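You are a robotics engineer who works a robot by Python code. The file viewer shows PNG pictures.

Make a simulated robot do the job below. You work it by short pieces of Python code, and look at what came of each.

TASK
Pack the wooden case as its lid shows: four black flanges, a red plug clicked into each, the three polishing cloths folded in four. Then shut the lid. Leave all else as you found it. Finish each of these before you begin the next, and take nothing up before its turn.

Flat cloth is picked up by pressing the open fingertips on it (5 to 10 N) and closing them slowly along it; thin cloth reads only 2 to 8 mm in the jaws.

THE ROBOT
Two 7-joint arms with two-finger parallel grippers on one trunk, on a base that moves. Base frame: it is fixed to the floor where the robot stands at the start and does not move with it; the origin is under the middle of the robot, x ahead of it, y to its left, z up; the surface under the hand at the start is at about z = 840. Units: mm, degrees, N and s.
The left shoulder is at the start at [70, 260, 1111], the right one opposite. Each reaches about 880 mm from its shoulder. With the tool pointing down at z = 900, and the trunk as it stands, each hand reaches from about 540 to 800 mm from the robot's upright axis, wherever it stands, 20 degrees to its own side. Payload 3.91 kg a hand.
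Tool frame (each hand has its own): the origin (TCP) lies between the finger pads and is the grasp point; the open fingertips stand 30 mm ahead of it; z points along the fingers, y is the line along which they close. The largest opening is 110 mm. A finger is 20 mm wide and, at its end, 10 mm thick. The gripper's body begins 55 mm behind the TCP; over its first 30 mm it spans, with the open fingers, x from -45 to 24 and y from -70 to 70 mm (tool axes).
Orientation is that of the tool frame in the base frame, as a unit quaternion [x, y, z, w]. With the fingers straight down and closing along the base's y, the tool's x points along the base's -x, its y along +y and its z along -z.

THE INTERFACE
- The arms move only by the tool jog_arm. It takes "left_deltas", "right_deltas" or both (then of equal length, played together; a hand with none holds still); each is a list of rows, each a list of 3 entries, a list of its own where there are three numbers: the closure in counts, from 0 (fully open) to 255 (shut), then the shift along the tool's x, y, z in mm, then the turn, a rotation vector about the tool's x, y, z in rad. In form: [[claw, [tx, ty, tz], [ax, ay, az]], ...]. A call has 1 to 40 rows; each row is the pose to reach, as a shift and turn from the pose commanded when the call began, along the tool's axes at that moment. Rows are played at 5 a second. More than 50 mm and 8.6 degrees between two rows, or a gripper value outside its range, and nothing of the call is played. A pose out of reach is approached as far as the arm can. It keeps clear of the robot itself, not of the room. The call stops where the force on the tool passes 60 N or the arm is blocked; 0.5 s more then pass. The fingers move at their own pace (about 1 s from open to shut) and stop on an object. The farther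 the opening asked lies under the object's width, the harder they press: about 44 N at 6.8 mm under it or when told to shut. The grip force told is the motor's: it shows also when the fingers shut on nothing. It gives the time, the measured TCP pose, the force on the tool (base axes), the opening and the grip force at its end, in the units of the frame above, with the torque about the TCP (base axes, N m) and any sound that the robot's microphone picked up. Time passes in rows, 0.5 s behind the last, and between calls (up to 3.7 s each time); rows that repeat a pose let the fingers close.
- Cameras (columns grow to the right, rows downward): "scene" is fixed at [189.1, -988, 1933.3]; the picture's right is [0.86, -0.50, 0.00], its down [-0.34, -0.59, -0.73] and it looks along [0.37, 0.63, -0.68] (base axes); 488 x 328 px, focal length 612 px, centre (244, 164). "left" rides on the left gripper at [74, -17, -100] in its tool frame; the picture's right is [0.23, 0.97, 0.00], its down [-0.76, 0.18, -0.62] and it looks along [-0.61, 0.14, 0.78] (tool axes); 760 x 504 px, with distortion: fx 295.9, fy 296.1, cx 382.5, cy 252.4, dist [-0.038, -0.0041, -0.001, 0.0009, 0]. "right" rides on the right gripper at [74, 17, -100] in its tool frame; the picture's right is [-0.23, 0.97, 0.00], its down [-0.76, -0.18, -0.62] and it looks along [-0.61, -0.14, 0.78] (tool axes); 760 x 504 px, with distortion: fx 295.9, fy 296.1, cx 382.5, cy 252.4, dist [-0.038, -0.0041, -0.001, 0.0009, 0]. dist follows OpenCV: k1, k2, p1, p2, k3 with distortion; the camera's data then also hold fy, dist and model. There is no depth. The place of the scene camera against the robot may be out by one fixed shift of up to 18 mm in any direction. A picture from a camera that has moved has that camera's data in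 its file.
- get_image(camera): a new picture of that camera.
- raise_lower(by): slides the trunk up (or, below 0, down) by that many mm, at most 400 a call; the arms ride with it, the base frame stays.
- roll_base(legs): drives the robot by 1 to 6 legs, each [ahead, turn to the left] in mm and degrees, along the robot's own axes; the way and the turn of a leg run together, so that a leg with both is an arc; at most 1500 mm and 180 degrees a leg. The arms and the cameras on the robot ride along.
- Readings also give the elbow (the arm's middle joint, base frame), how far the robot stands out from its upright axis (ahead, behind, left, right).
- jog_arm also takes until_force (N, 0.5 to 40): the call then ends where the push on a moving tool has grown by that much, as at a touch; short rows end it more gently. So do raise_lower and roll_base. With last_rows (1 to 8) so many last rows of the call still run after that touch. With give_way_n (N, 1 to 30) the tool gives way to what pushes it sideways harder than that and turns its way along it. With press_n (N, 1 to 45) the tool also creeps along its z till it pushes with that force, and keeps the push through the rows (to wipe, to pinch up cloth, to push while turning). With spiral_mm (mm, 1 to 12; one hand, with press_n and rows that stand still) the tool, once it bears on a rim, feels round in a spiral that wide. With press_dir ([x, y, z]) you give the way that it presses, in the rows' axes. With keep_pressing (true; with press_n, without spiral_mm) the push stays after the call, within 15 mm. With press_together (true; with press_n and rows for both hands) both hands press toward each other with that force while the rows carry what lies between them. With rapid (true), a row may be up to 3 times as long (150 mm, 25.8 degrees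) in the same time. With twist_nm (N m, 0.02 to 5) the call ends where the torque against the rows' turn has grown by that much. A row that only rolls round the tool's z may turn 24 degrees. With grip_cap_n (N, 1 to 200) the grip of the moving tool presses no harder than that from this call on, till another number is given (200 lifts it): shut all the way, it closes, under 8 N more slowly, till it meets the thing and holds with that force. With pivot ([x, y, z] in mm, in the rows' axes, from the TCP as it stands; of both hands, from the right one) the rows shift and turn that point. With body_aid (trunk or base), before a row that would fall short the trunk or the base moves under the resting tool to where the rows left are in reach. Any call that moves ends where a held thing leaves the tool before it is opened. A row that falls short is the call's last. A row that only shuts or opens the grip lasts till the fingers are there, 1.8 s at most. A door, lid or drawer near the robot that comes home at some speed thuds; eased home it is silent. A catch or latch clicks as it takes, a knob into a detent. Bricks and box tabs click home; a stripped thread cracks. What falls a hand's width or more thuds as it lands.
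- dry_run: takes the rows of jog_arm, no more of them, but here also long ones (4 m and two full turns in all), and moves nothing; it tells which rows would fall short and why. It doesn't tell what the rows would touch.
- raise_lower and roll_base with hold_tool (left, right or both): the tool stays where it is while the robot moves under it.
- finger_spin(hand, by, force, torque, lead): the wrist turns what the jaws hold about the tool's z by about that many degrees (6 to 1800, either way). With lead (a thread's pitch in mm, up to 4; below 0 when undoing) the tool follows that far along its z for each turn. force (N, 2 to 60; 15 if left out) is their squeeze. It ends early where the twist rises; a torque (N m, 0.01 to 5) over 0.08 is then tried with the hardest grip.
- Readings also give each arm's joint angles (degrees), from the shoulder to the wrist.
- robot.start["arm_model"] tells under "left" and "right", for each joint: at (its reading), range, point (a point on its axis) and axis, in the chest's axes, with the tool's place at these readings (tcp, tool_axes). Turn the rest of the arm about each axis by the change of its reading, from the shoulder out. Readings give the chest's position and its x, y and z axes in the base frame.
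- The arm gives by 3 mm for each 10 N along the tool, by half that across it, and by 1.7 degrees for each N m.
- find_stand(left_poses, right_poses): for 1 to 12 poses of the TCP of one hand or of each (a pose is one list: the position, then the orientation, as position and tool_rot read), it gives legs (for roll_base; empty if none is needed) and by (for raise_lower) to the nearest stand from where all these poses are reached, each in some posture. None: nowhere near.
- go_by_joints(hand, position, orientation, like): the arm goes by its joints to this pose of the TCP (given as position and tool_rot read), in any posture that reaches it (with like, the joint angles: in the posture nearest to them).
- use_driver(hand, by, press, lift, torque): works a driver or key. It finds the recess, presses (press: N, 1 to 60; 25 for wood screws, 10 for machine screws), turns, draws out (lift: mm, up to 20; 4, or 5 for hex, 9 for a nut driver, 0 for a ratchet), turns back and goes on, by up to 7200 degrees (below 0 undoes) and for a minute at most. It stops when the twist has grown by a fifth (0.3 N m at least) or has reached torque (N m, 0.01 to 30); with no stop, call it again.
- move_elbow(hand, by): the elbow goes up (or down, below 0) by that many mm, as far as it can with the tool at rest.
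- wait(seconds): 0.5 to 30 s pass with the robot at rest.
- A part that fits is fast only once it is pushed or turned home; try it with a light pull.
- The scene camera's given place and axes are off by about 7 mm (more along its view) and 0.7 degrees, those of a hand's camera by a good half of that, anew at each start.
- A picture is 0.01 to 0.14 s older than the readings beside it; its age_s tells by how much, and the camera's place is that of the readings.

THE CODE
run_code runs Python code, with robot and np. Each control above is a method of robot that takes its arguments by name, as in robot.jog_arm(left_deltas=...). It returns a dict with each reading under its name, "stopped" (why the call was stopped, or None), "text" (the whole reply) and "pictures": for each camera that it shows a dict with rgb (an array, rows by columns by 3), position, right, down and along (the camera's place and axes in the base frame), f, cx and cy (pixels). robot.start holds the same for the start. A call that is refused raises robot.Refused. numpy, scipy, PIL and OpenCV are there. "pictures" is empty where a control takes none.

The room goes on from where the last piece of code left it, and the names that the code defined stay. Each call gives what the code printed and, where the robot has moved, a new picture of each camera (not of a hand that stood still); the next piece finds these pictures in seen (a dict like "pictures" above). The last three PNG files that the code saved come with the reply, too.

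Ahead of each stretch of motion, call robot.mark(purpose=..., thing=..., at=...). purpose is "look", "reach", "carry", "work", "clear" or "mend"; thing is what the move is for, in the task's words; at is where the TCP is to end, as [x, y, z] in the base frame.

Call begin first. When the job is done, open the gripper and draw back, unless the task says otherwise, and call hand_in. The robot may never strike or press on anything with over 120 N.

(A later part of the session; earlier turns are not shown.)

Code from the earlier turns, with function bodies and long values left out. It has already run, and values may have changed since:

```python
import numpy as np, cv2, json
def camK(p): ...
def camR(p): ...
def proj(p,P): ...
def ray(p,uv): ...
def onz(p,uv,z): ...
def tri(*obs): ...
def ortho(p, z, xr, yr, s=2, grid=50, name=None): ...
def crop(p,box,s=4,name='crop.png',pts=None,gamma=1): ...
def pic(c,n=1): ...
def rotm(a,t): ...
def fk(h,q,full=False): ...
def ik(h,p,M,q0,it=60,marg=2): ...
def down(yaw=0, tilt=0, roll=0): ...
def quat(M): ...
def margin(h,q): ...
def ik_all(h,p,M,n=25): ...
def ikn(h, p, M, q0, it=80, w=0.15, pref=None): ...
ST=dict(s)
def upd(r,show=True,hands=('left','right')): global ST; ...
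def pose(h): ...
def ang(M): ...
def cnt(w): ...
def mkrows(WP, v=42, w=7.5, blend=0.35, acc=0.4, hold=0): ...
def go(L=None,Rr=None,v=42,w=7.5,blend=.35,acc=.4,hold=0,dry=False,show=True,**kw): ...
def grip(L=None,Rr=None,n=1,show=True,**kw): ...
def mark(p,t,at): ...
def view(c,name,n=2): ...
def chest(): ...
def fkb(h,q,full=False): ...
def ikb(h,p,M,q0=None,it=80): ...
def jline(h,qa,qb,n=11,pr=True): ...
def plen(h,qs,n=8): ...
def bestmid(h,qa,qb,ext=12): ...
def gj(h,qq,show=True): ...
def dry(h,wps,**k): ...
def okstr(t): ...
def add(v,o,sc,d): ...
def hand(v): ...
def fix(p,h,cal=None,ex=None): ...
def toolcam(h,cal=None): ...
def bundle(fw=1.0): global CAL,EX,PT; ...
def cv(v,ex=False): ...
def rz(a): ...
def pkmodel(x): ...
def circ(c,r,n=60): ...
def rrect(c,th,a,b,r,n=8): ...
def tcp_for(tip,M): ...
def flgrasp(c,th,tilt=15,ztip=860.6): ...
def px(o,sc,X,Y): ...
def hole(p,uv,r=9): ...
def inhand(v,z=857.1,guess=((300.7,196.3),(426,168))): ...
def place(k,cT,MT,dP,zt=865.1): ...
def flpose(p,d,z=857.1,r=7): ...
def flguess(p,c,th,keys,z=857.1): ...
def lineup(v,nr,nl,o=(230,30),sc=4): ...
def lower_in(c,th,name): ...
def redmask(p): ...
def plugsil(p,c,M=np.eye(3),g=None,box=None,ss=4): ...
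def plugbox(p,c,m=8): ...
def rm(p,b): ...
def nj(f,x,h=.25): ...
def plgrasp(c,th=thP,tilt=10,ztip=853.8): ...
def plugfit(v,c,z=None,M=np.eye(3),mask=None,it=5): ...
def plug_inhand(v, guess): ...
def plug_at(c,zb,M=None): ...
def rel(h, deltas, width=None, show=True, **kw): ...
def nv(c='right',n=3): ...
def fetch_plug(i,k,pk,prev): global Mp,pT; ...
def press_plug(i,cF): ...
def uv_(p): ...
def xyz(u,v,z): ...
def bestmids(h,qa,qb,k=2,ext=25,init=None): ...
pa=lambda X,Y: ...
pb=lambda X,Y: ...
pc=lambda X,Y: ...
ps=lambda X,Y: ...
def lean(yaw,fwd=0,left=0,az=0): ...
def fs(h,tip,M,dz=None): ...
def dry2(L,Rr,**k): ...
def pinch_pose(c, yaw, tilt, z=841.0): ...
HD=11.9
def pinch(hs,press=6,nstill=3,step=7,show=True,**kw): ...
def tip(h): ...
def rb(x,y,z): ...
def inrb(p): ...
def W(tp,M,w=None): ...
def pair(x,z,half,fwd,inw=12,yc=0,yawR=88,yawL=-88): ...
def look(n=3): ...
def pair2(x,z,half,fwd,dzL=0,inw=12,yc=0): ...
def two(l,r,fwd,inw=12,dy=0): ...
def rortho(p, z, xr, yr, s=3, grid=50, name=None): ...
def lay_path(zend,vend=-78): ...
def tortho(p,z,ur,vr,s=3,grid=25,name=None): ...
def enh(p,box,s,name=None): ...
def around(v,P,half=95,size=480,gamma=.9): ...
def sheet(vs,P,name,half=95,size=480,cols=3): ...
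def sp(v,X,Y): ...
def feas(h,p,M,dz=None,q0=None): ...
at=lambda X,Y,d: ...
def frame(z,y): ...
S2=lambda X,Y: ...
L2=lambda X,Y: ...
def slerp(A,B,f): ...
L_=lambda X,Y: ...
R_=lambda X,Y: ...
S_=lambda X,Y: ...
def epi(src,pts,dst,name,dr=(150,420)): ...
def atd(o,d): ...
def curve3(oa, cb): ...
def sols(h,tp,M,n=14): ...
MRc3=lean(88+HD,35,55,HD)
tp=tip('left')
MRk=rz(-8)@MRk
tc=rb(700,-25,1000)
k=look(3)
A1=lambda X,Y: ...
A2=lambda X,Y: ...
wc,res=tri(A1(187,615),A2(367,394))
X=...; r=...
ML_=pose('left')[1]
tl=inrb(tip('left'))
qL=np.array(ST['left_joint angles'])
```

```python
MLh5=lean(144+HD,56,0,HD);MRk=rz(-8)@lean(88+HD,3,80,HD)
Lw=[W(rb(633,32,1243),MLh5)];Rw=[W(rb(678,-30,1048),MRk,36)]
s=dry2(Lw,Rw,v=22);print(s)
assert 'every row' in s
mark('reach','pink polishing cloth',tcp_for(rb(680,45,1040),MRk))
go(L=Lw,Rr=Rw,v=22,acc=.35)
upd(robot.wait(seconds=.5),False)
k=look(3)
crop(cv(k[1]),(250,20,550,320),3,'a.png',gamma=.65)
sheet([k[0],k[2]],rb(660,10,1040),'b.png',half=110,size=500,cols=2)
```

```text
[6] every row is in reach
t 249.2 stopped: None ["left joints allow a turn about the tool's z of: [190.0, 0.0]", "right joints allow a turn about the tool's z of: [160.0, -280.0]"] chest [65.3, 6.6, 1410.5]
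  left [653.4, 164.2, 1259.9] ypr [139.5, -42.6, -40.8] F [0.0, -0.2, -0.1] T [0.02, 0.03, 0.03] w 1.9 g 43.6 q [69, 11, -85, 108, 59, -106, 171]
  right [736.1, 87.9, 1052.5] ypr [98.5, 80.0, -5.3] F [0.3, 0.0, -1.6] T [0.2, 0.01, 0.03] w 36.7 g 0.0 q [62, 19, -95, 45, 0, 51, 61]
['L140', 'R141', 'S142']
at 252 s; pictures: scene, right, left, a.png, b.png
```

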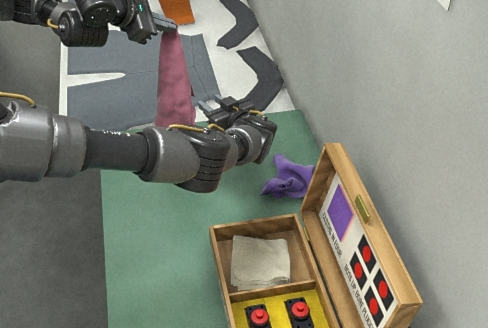

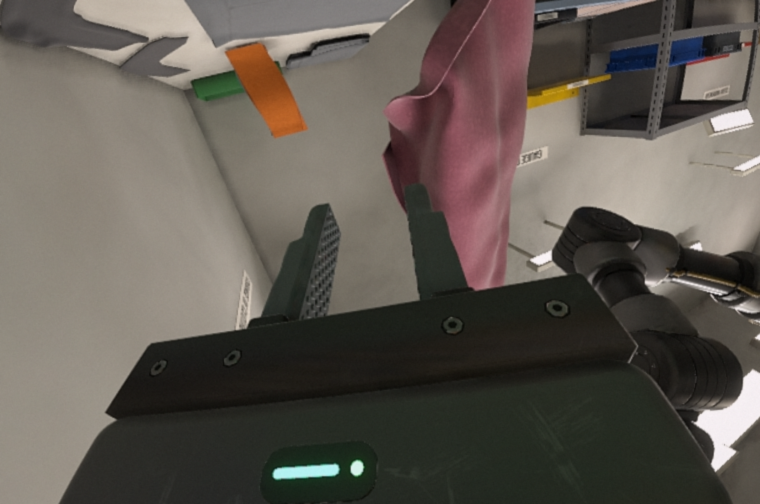

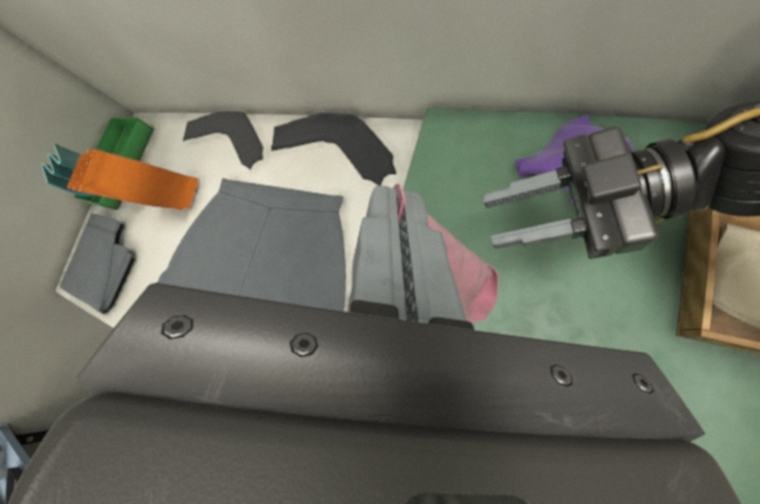

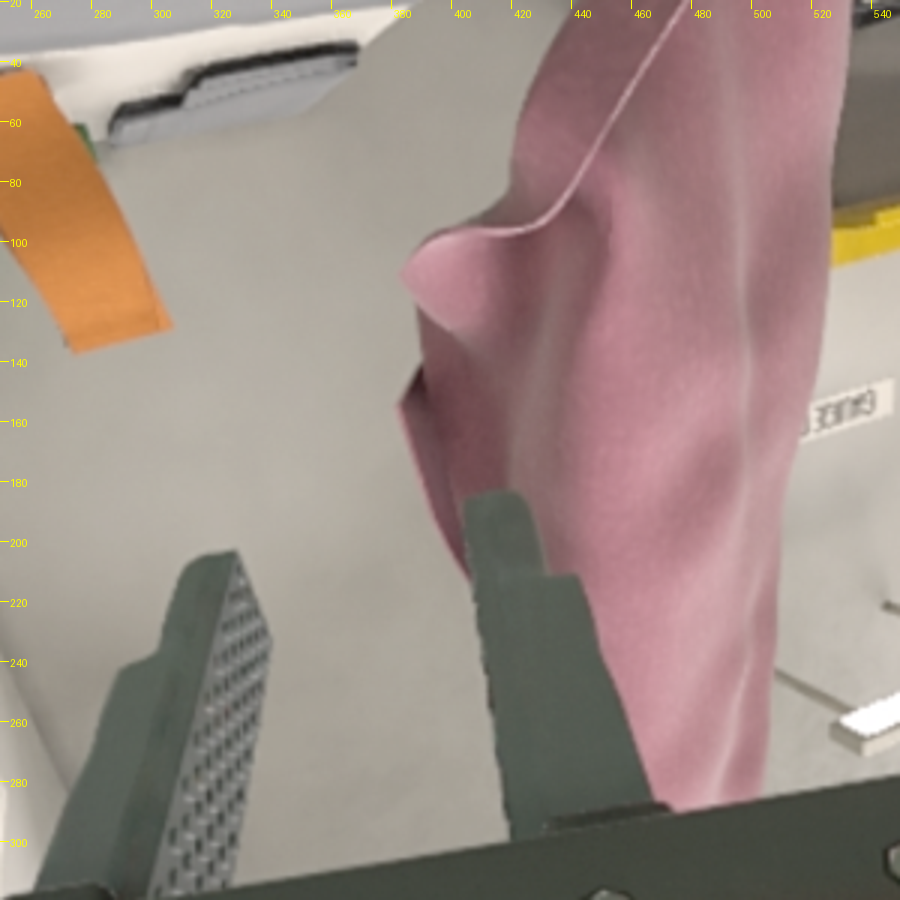

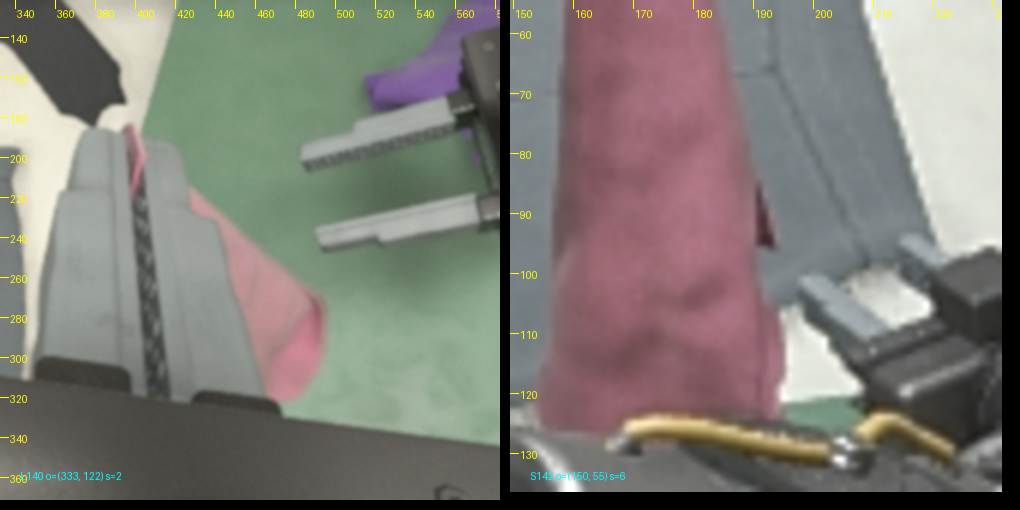

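```python
A3=lambda X,Y:(cv('R141'),px((250,20),3,X,Y))
wc,res=tri(A3(399,403),sp('S142',775,249));tp=tip('left');print(inrb(wc).round(1),res,np.linalg.norm(wc-tp))
for d in range(200,250,10):
    X=atd(A3(399,403),d);print(d,inrb(X).round(),np.linalg.norm(X-tp).round(),proj(cv('S142'),X).round(1),proj(cv('L140'),X).round())
X,r=curve3(sp('S142',759,182),[A3(399,403),A3(430,500),A3(468,580)]);print('upper',inrb(X).round(1),r)
print(inrb(cv('R141')['position']),inrb(tip('right')))
crop(cv('L140'),(400,180,520,330),6,'a.png',pts=proj(cv('L140'),wc))
crop(cv('R141'),(360,80,460,230),6,'b.png',gamma=.6)
```

```text
[ 674.9   20.7 1030.4] [0.9, 0.9] 217.03897417547972
200 [ 677.   25. 1032.] 216.0 [193.4  94.4] [442. 240.]
210 [ 679.   35. 1033.] 215.0 [191.7  91.9] [434. 241.]
220 [ 681.   44. 1035.] 214.0 [189.9  89.4] [425. 241.]
230 [ 683.   54. 1037.] 213.0 [188.2  86.9] [417. 242.]
240 [ 685.   63. 1038.] 213.0 [186.5  84.4] [408. 242.]
upper [ 672.4   26.6 1062.1] 1e-09
[ 634.29 -167.4   997.07] [ 677.61  -30.01 1047.28]
at 252 s; pictures: a.png, b.png
```

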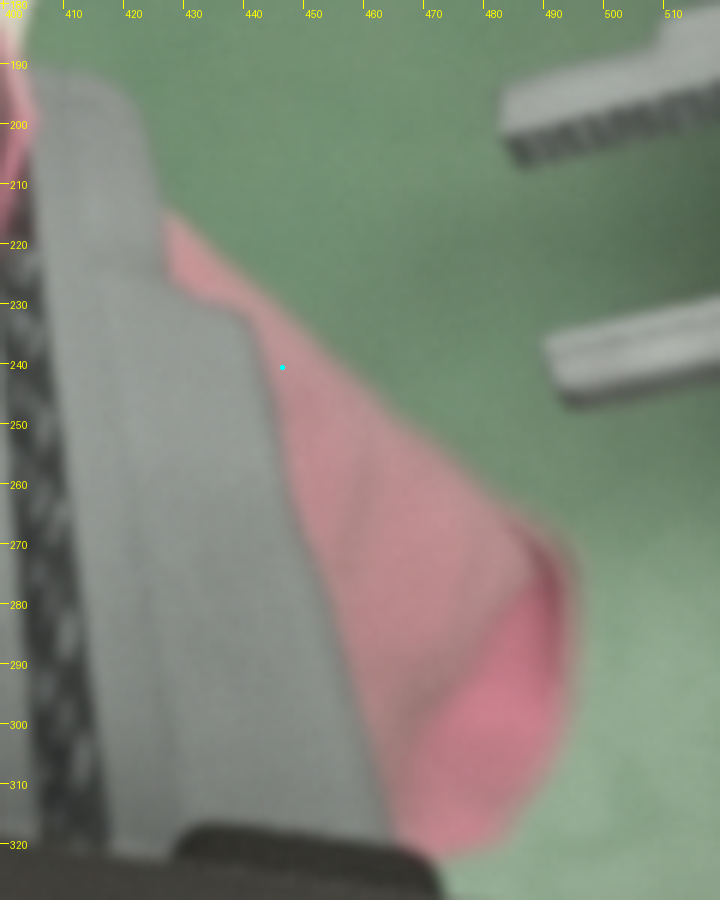

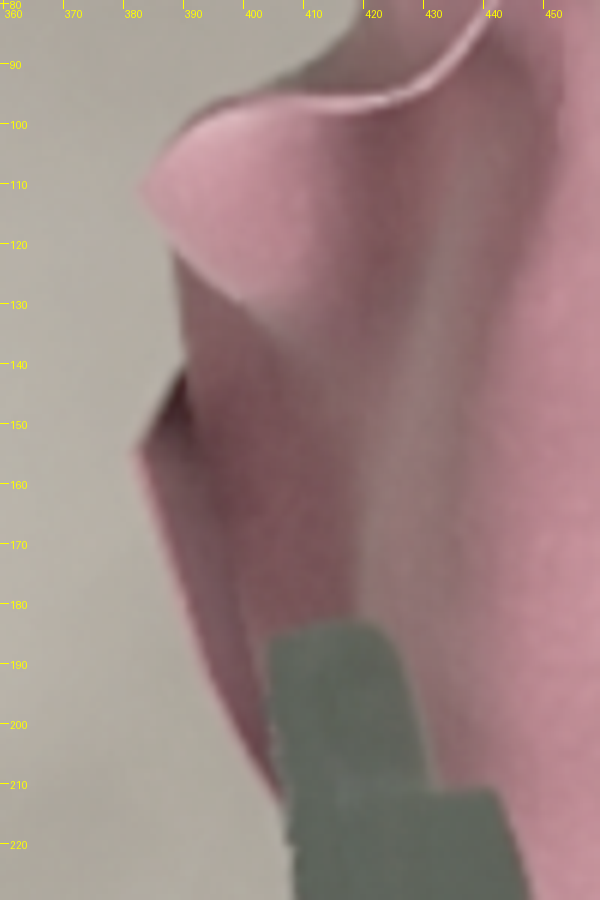

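```python
MRk=rz(-4)@lean(88+HD,3,80,HD)
tg=wc+MRk@np.array([-10,-7.5,20.])
s=dry('right',[W(tg-24*MRk[:,2],MRk,22),W(tg,MRk,22)]);print(s)
assert 'every row' in s
mark('reach','pink polishing cloth',tcp_for(tg,MRk))
go(Rr=[W(tg-24*MRk[:,2],MRk,22)],v=18)
k=[nv('right',3),nv('scene',4)]
crop(cv(k[0]),(320,90,460,270),5,'a.png',gamma=.6,pts=proj(cv(k[0]),wc))
sheet(k[1:],wc,'b.png',half=60,size=500,cols=1)
```

```text
[5] every row is in reach
t 253.3 stopped: None ["right joints allow a turn about the tool's z of: [130.0, -250.0]"] chest [65.3, 6.5, 1410.5]
  right [732.8, 135.8, 1047.1] ypr [102.3, 80.4, -4.9] F [0.6, -0.1, -1.3] T [0.17, 0.03, 0.06] w 21.6 g 0.0 q [62, 7, -96, 27, -1, 61, 60]
at 253 s; pictures: scene, right, a.png, b.png
```

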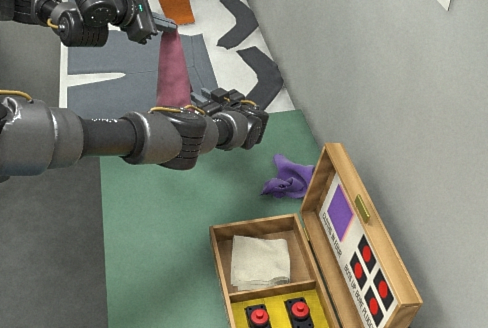

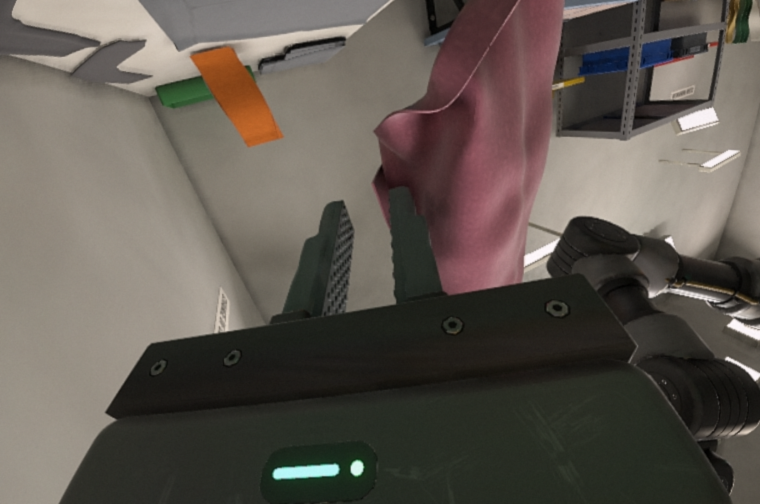

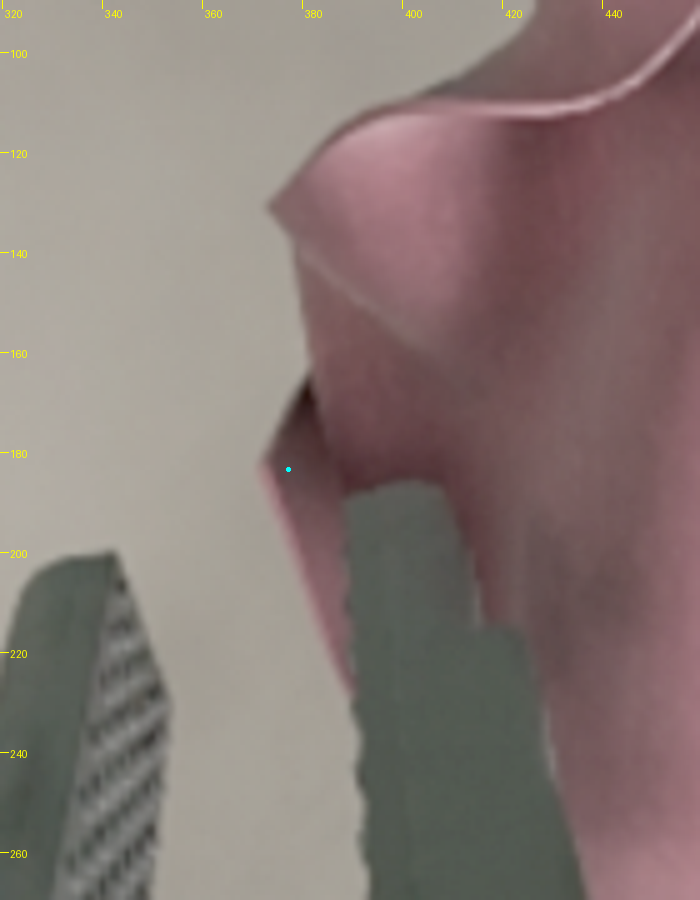

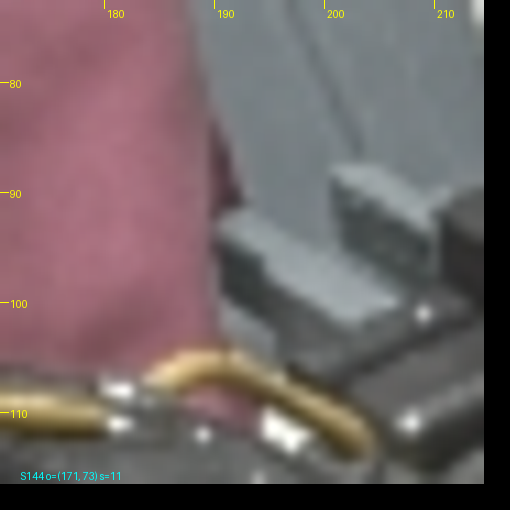

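```python
A4=lambda X,Y:(cv(k[0]),px((320,90),5,X,Y));A3b=lambda X,Y:(cv('R141'),px((360,80),6,X,Y))
print(k)
tr,Mr=tip('right'),pose('right')[1]
X,res=tri(A4(260,462),A3b(134,452));print('corner',inrb(X).round(1),res,(Mr.T@(X-tr)).round(1))
X,res=tri(A4(260,462),A3b(134,452),(cv('S142'),np.array([193.6,96.])));print('corner',inrb(X).round(1),res,(Mr.T@(X-tr)).round(1))
for q in [(260,462),(290,560),(320,630),(350,695)]:
    print(q,[(Mr.T@(atd(A4(*q),d)-tr)).round(1).tolist() for d in (145,155,165,175)])
for Y in (560,630,695):
    X,r=curve3(A4({560:291,630:320,695:350}[Y],Y),[A3b(134,452),A3b(170,570),A3b(210,690),A3b(280,805)]);print((Mr.T@(X-tr)).round(1),round(r,1))
X,r=curve3(A4(345,480),[A3b(175,280),A3b(190,400),A3b(215,520),A3b(250,660)]);print('inner',(Mr.T@(X-tr)).round(1),round(r,1))
```

```text
['R143', 'S144']
corner [ 682.9   48.3 1036.4] [0.4, 0.4] [ 0.6  1.7 30.8]
corner [ 676.4   21.7 1030. ] [1.6, 1.5, 1.8] [11.3  6.3  5.1]
(260, 462) [[14.5, 5.6, -0.3], [10.4, 4.3, 8.8], [6.3, 3.1, 17.8], [2.2, 1.8, 26.8]]
(290, 560) [[5.8, 6.4, -4.4], [1.1, 5.2, 4.3], [-3.6, 4.0, 13.1], [-8.2, 2.8, 21.8]]
(320, 630) [[-0.5, 7.8, -7.8], [-5.6, 6.8, 0.7], [-10.8, 5.7, 9.2], [-15.9, 4.6, 17.7]]
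(350, 695) [[-6.3, 9.5, -11.3], [-11.8, 8.5, -3.0], [-17.4, 7.5, 5.3], [-22.9, 6.5, 13.6]]
[ 1213.2   310.2 -2265.3] 0.0
[-95.3 -12.2 150.2] 0.0
[-26.1   6.   18.4] 0.0
inner [ 4.8 12.1 12.2] 0.0
at 253 s; pictures: none, as the robot has not moved
```

```python
tg2=tr+Mr@np.array([1,1.5,26.])
s=dry('right',[W(tg2,MRk,22)]);print(s)
go(Rr=[W(tg2,MRk,22)],v=10)
k=[nv('right',3),nv('scene',4)]
crop(cv(k[0]),(320,90,460,300),5,'a.png',gamma=.6)
sheet(k[1:],wc,'b.png',half=60,size=500,cols=1)
```

```text
[3] every row is in reach
t 254.9 stopped: None ["right joints allow a turn about the tool's z of: [120.0, -240.0]"] chest [65.3, 6.7, 1410.5]
  right [727.7, 160.7, 1041.9] ypr [103.7, 80.1, -6.3] F [0.6, 0.0, -1.5] T [0.2, 0.05, 0.06] w 21.6 g 0.2 q [62, 1, -96, 19, -1, 63, 60]
at 256 s; pictures: scene, right, a.png, b.png
```

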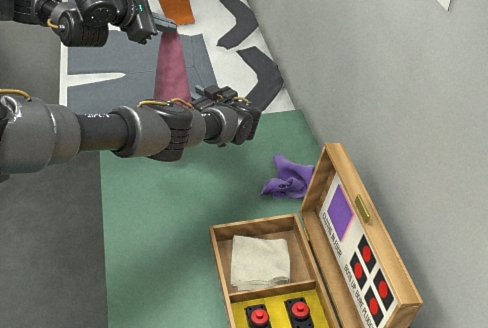

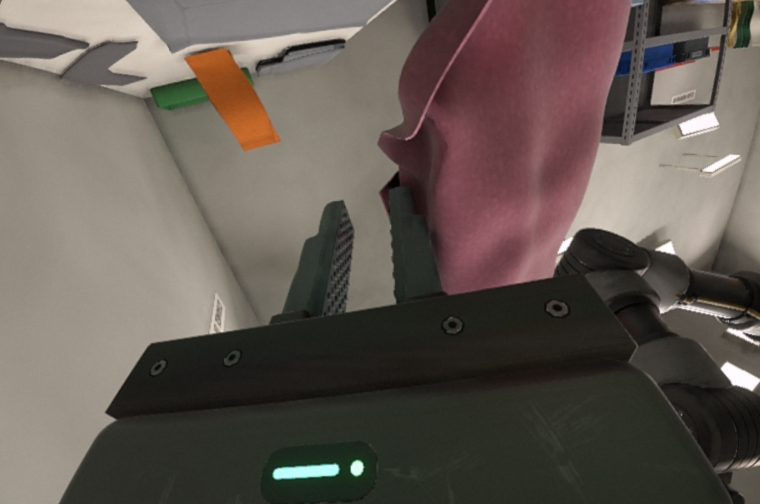

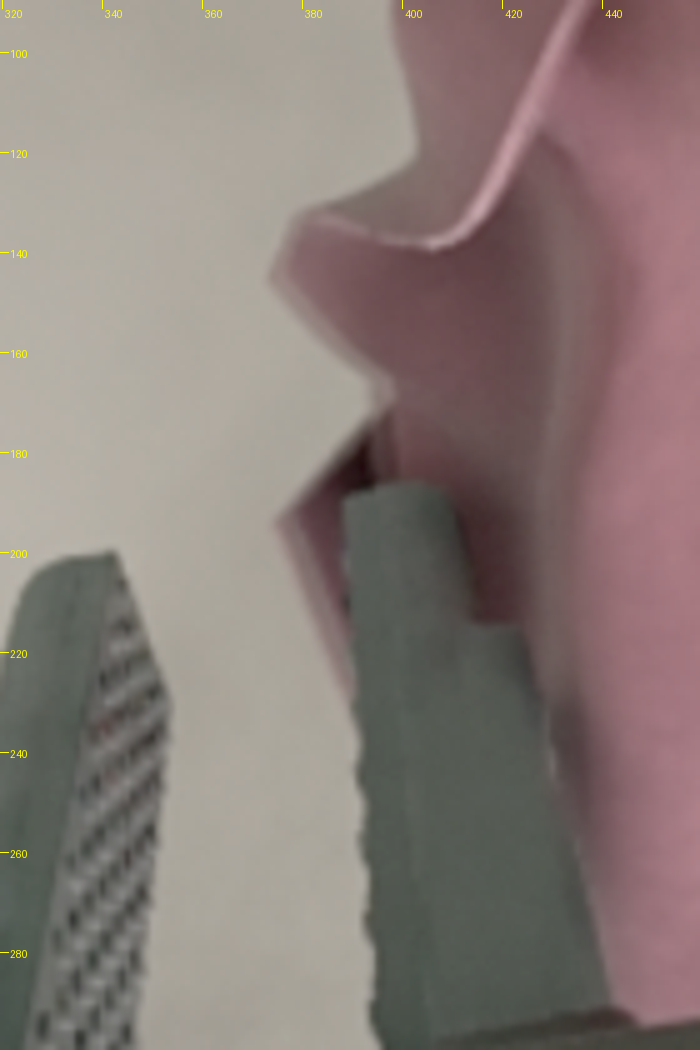

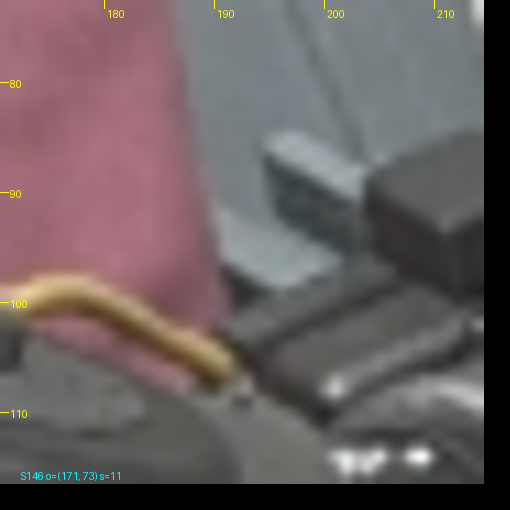

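```python
k=look(3)
crop(cv(k[1]),(330,110,460,260),6,'a.png',gamma=.6)
sheet([k[0],k[2]],wc,'b.png',half=80,size=600,cols=2)
tr,Mr=tip('right'),pose('right')[1]
o=(cv(k[1]),np.array([375,194.]))
for d in (130,135,140,145,150,155): X=atd(o,d);print(d,(Mr.T@(X-tr)).round(1),inrb(X).round(1),np.linalg.norm(X-tp).round(1))
```

```text
['L147', 'R148', 'S149']
130 [ 16.    7.7 -16. ] [ 673.5   25.4 1023.6] 223.2
135 [ 13.8   7.1 -11.5] [ 674.4   30.1 1025.1] 221.9
140 [11.5  6.5 -7.1] [ 675.4   34.8 1026.5] 220.6
145 [ 9.3  5.9 -2.7] [ 676.3   39.5 1028. ] 219.5
150 [7.1 5.3 1.8] [ 677.2   44.2 1029.4] 218.5
155 [4.8 4.7 6.2] [ 678.2   48.9 1030.9] 217.6
at 256 s; pictures: a.png, b.png
```

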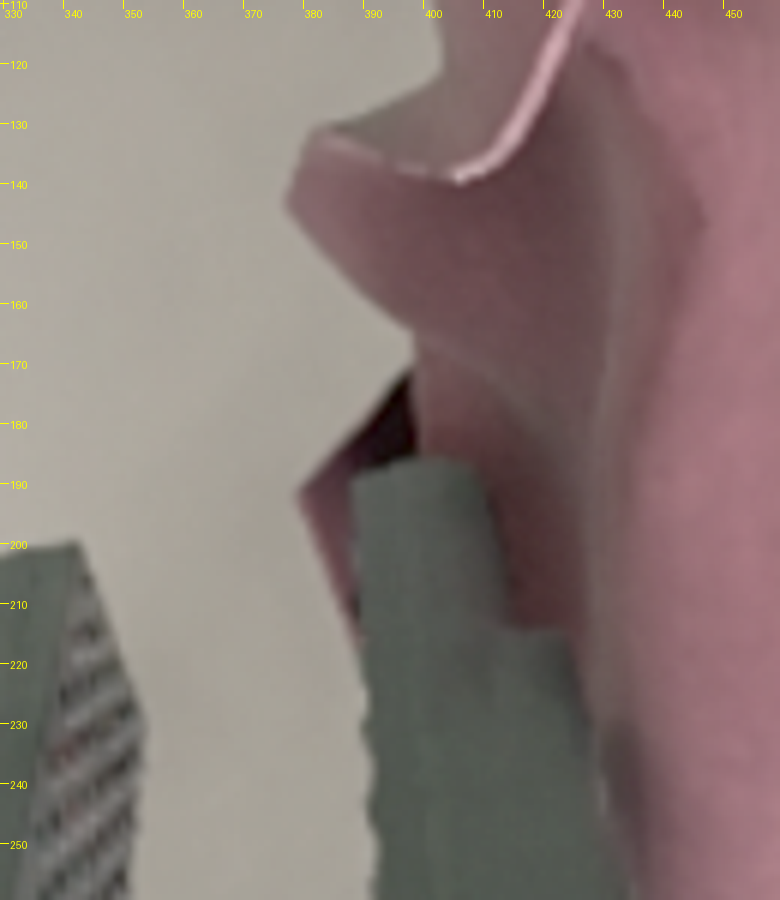

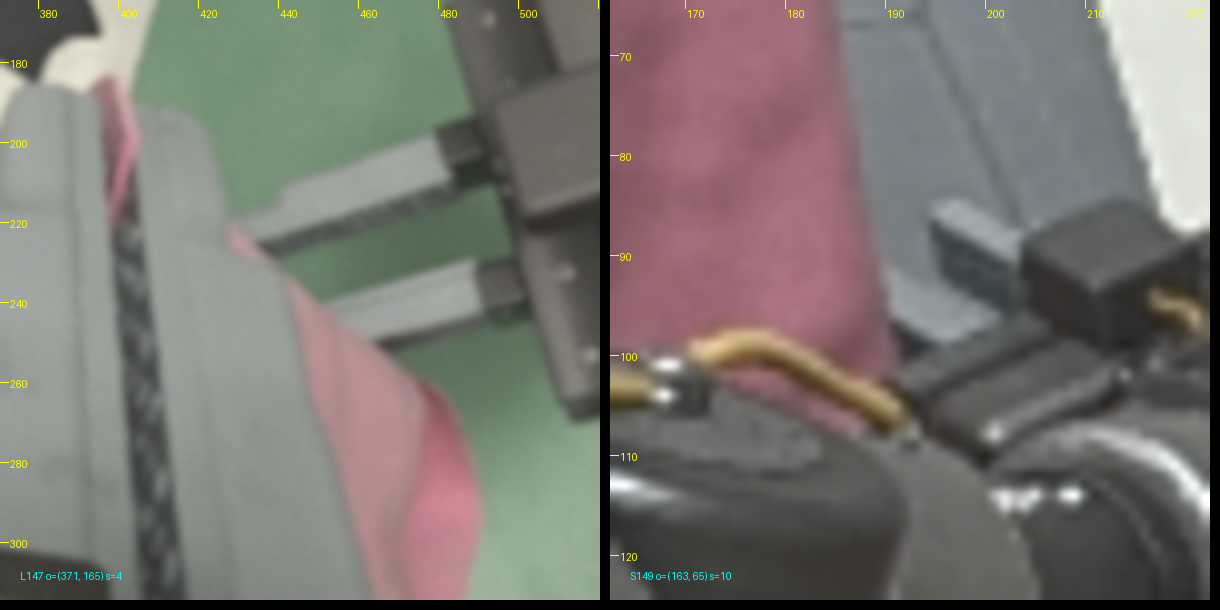

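```python
MLh6=lean(124+HD,56,0,HD)
mark('work','pink polishing cloth',tcp_for(tp,MLh6))
go(L=[W(tp,MLh6)],w=4,hold=2)
k=look(3)
crop(cv(k[1]),(320,110,470,300),5,'a.png',gamma=.6)
sheet([k[0],k[2]],wc,'b.png',half=80,size=600,cols=2)
```

```text
t 258.4 stopped: None ["left joints allow a turn about the tool's z of: [160.0, -20.0]"] chest [65.3, 6.7, 1410.5]
  left [653.2, 164.1, 1259.8] ypr [122.6, -27.5, -51.0] F [0.0, -0.1, 0.1] T [-0.06, 0.04, 0.05] w 1.9 g 44.4 q [67, 11, -82, 109, 53, -106, 153]
['L150', 'R151', 'S152']
at 259 s; pictures: scene, left, a.png, b.png
```

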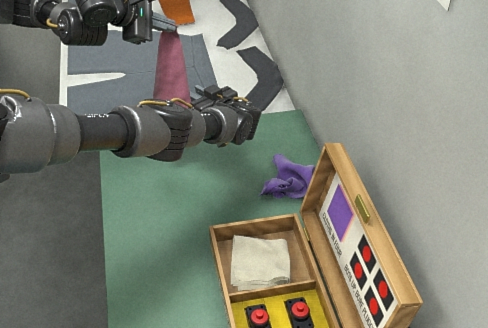

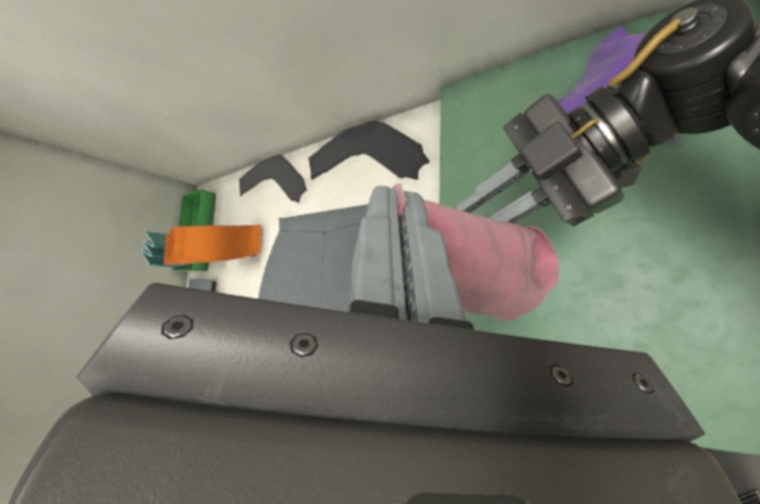

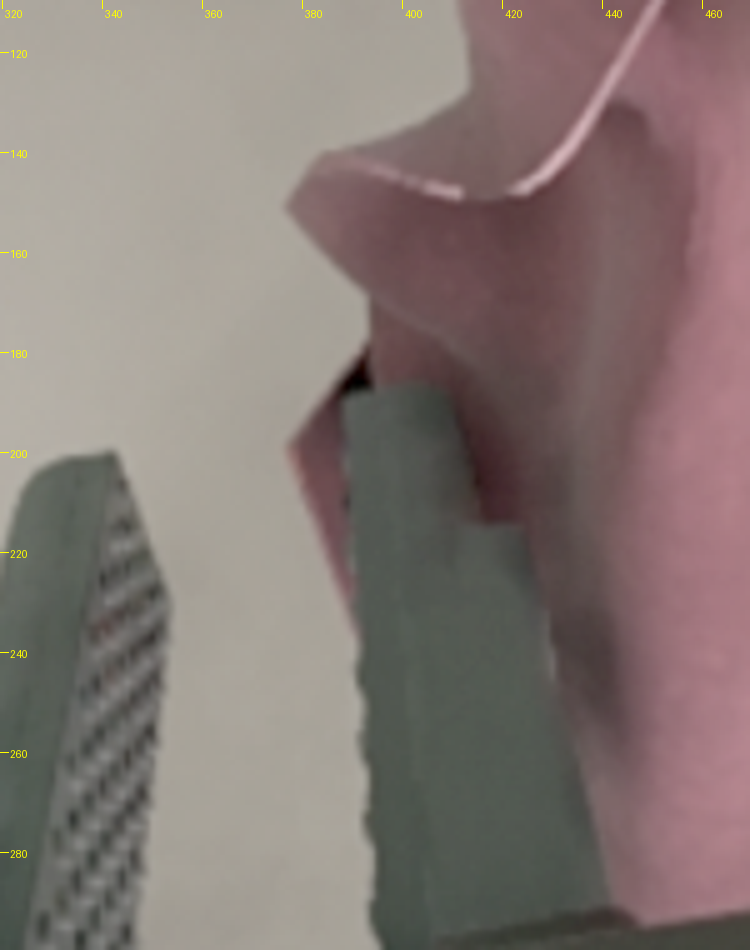

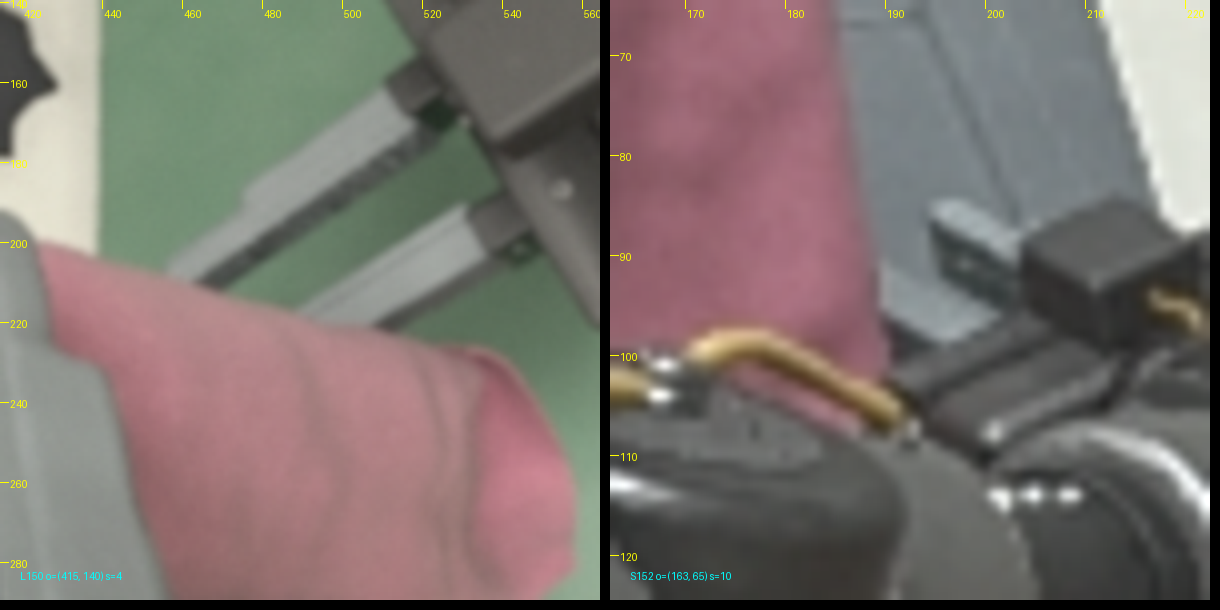

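```python
tr,Mr=tip('right'),pose('right')[1]
t1=tr+Mr@np.array([0,4,-16.]);t2=tr+Mr@np.array([0,14,-16.])
mark('reach','pink polishing cloth',tcp_for(t2,MRk))
go(Rr=[W(t1,MRk,28),W(t2,MRk,40)],v=8,hold=1)
k=look(2)
crop(cv(k[1]),(300,90,480,300),4,'a.png',gamma=.6)
sheet([k[0],k[2]],wc,'b.png',half=80,size=600,cols=2)
```

```text
t 260.0 stopped: None ["right joints allow a turn about the tool's z of: [150.0, -270.0]"] chest [65.3, 6.6, 1410.5]
  right [716.2, 144.0, 1044.1] ypr [102.3, 79.8, -4.5] F [0.4, 0.0, -1.6] T [0.2, 0.04, 0.04] w 38.6 g 0.0 q [62, 10, -96, 36, -2, 55, 59]
['L153', 'R154', 'S155']
at 261 s; pictures: scene, right, a.png, b.png
```

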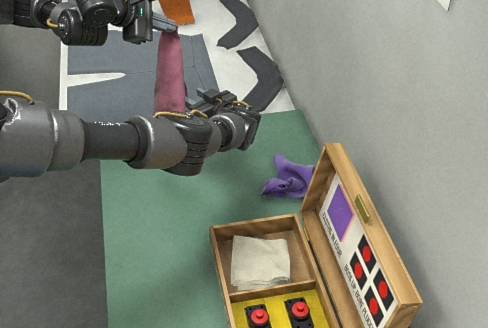

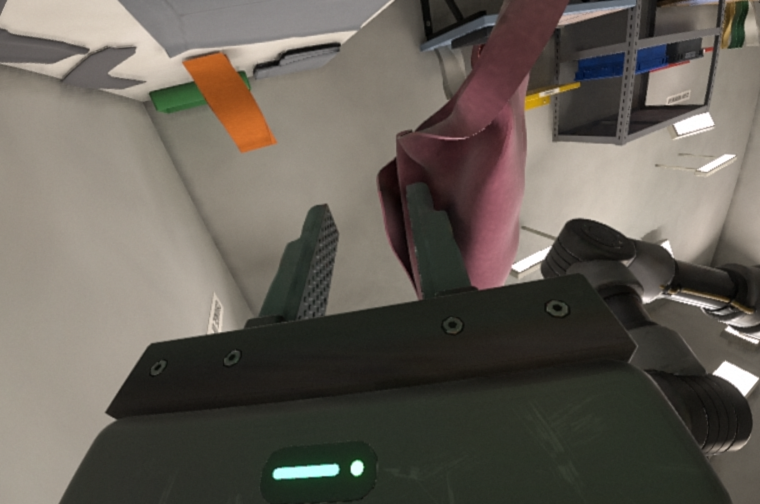

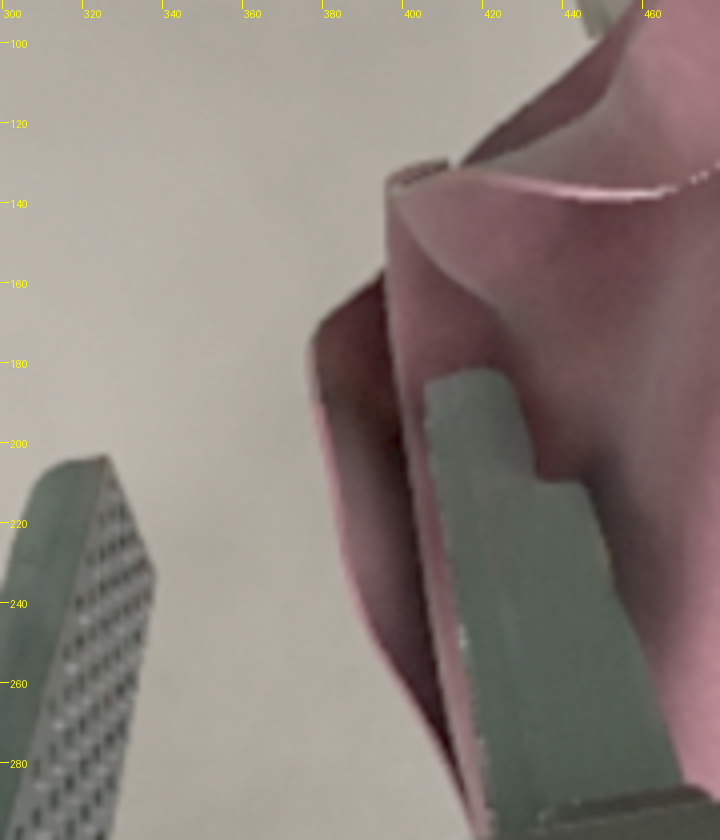

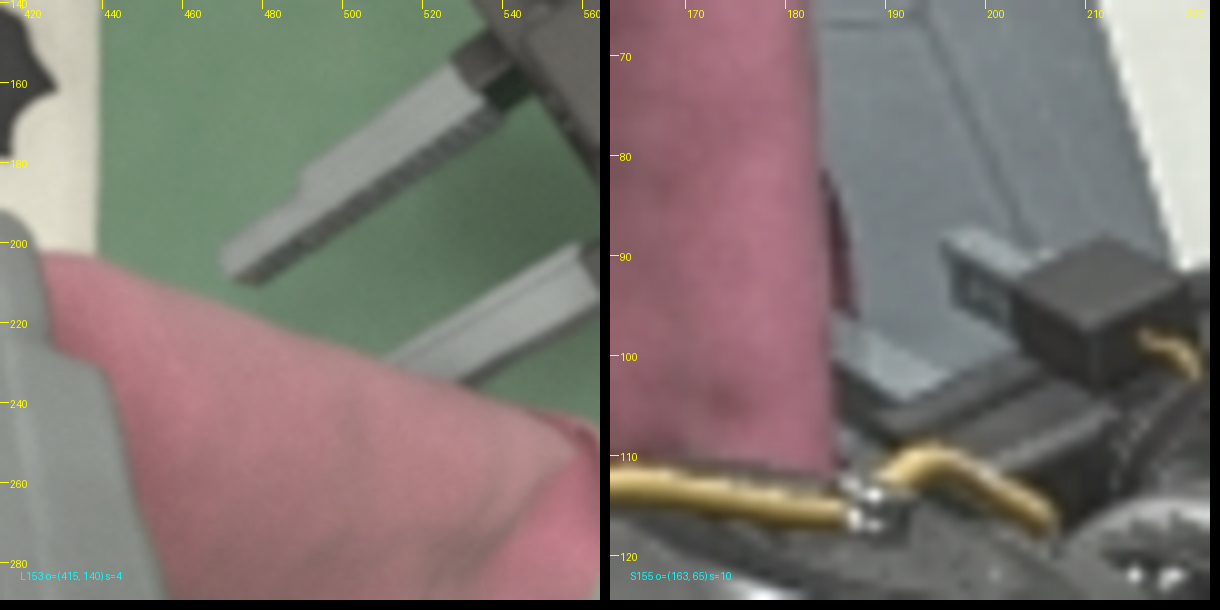

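```python
k=look(4);print(k)
crop(cv(k[1]),(350,120,450,310),5,'a.png',gamma=.6)
crop(cv(k[2]),(172,72,202,112),22,'b.png',gamma=.8)
tr,Mr=tip('right'),pose('right')[1]
for uv in ([378,190.],[377,175.],[385,230.],[397,260]):
  o=(cv(k[1]),np.array(uv))
  print(uv)
  for d in (130,140,150,160,170): X=atd(o,d);print('  ',d,(Mr.T@(X-tr)).round(1),inrb(X).round(1),np.linalg.norm(X-tp).round(1),proj(cv(k[2]),X).round(1))
print(proj(cv(k[2]),np.array([tr+Mr@np.array([x,y,0]) for x in(-10,10) for y in (-29.3,-19.3)])).round(1))
```

```text
['L156', 'R157', 'S158']
['L156', 'R157', 'S158']
[378, 190.0]
   130 [ 17.    9.5 -15.4] [ 656.9   11.9 1024.7] 220.6 [190.6 102.1]
   140 [12.6  8.4 -6.5] [ 658.6   21.3 1027.4] 217.4 [188.8  99.2]
   150 [8.3 7.3 2.4] [ 660.3   30.8 1030.1] 214.6 [186.9  96.4]
   160 [ 3.9  6.3 11.3] [ 662.    40.2 1032.9] 212.3 [185.1  93.6]
   170 [-0.5  5.2 20.3] [ 663.8   49.7 1035.6] 210.4 [183.3  90.9]
[377, 175.0]
   130 [ 22.6  10.4 -12.8] [ 656.2   13.6 1018.6] 226.4 [190.1 103.8]
   140 [18.7  9.4 -3.6] [ 657.8   23.2 1020.9] 223.7 [188.2 101.1]
   150 [14.7  8.4  5.5] [ 659.5   32.7 1023.2] 221.4 [186.4  98.4]
   160 [10.8  7.4 14.6] [ 661.2   42.3 1025.5] 219.6 [184.5  95.8]
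   170 [ 6.8  6.4 23.8] [ 662.8   51.9 1027.8] 218.2 [182.6  93.1]
[385, 230.0]
   130 [  1.9   9.  -24.2] [ 656.7    5.9 1041.1] 205.1 [191.7  97.8]
   140 [ -3.6   7.9 -16. ] [ 658.4   14.9 1045.1] 200.3 [189.9  94.6]
   150 [-9.2  6.8 -7.7] [ 660.1   23.9 1049.1] 196.0 [188.1  91.5]
   160 [-14.7   5.6   0.5] [ 661.8   32.9 1053.1] 192.1 [186.3  88.4]
   170 [-20.2   4.5   8.8] [ 663.6   41.9 1057.1] 188.7 [184.5  85.2]
[397, 260]
   130 [ -9.4  11.7 -32.3] [ 653.4    0.1 1053.6] 193.3 [191.8  95.3]
   140 [-15.8  10.8 -24.7] [ 654.9    8.6 1058.5] 187.3 [190.   91.9]
   150 [-22.2   9.9 -17.1] [ 656.3   17.2 1063.5] 181.7 [188.2  88.5]
   160 [-28.6   9.   -9.5] [ 657.8   25.8 1068.5] 176.4 [186.4  85.1]
   170 [-35.    8.1  -1.8] [ 659.3   34.3 1073.4] 171.6 [184.6  81.8]
[[198.2  85. ]
 [195.   86.4]
 [199.5  92. ]
 [196.3  93.4]]
at 261 s; pictures: a.png, b.png
```

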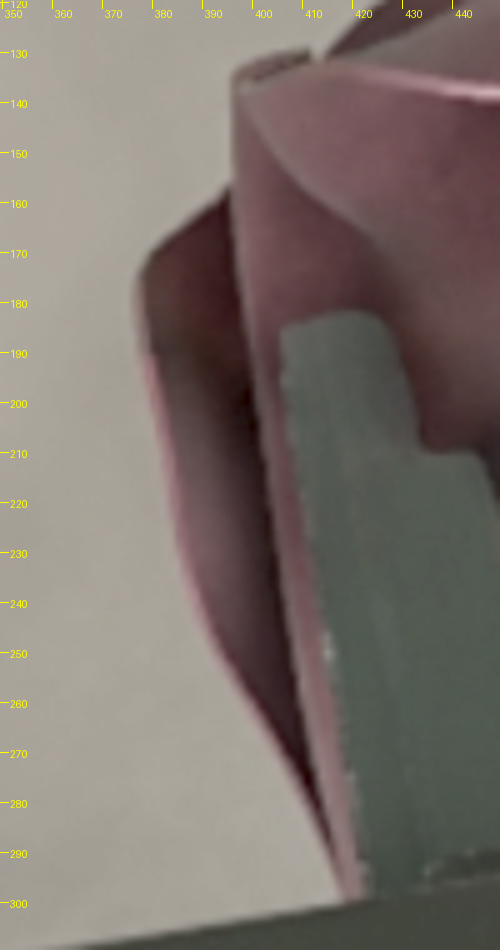

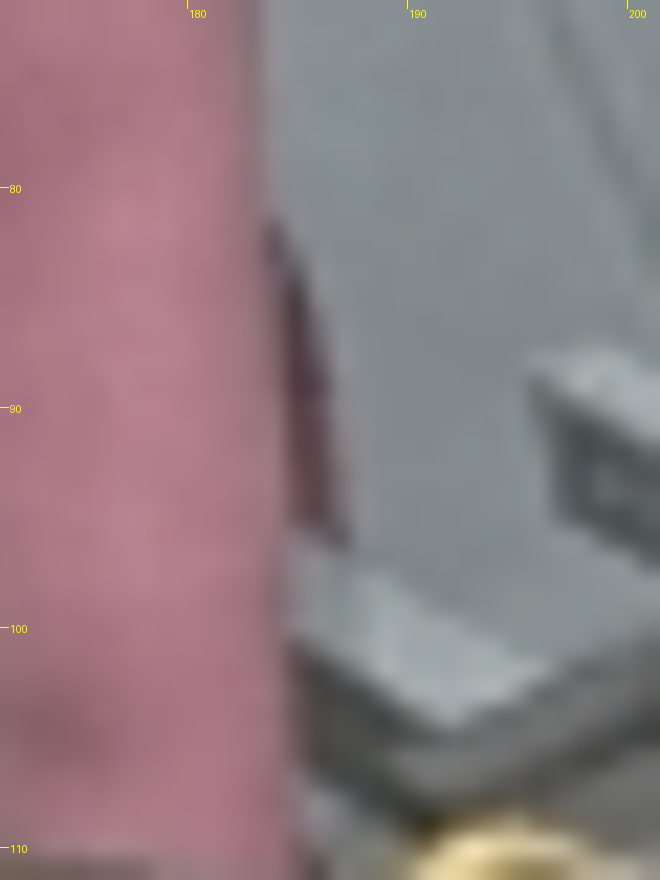

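```python
t2=tr+Mr@np.array([0,0,5.])
go(Rr=[W(tr+Mr@np.array([0,0,1.]),MRk,25),W(t2,MRk,24)],v=2.5,hold=1)
k=look(2)
crop(cv(k[1]),(320,110,470,310),5,'a.png',gamma=.6)
crop(cv(k[2]),(172,72,202,112),22,'b.png',gamma=.8)
```

```text
t 262.0 stopped: None ["right joints allow a turn about the tool's z of: [150.0, -270.0]"] chest [65.3, 6.8, 1410.5]
  right [715.3, 148.5, 1043.1] ypr [106.1, 79.8, -8.5] F [0.3, -0.1, -1.3] T [0.18, 0.04, 0.01] w 24.6 g 0.1 q [62, 9, -96, 35, -2, 55, 59]
['L159', 'R160', 'S161']
at 263 s; pictures: scene, right, a.png, b.png
```

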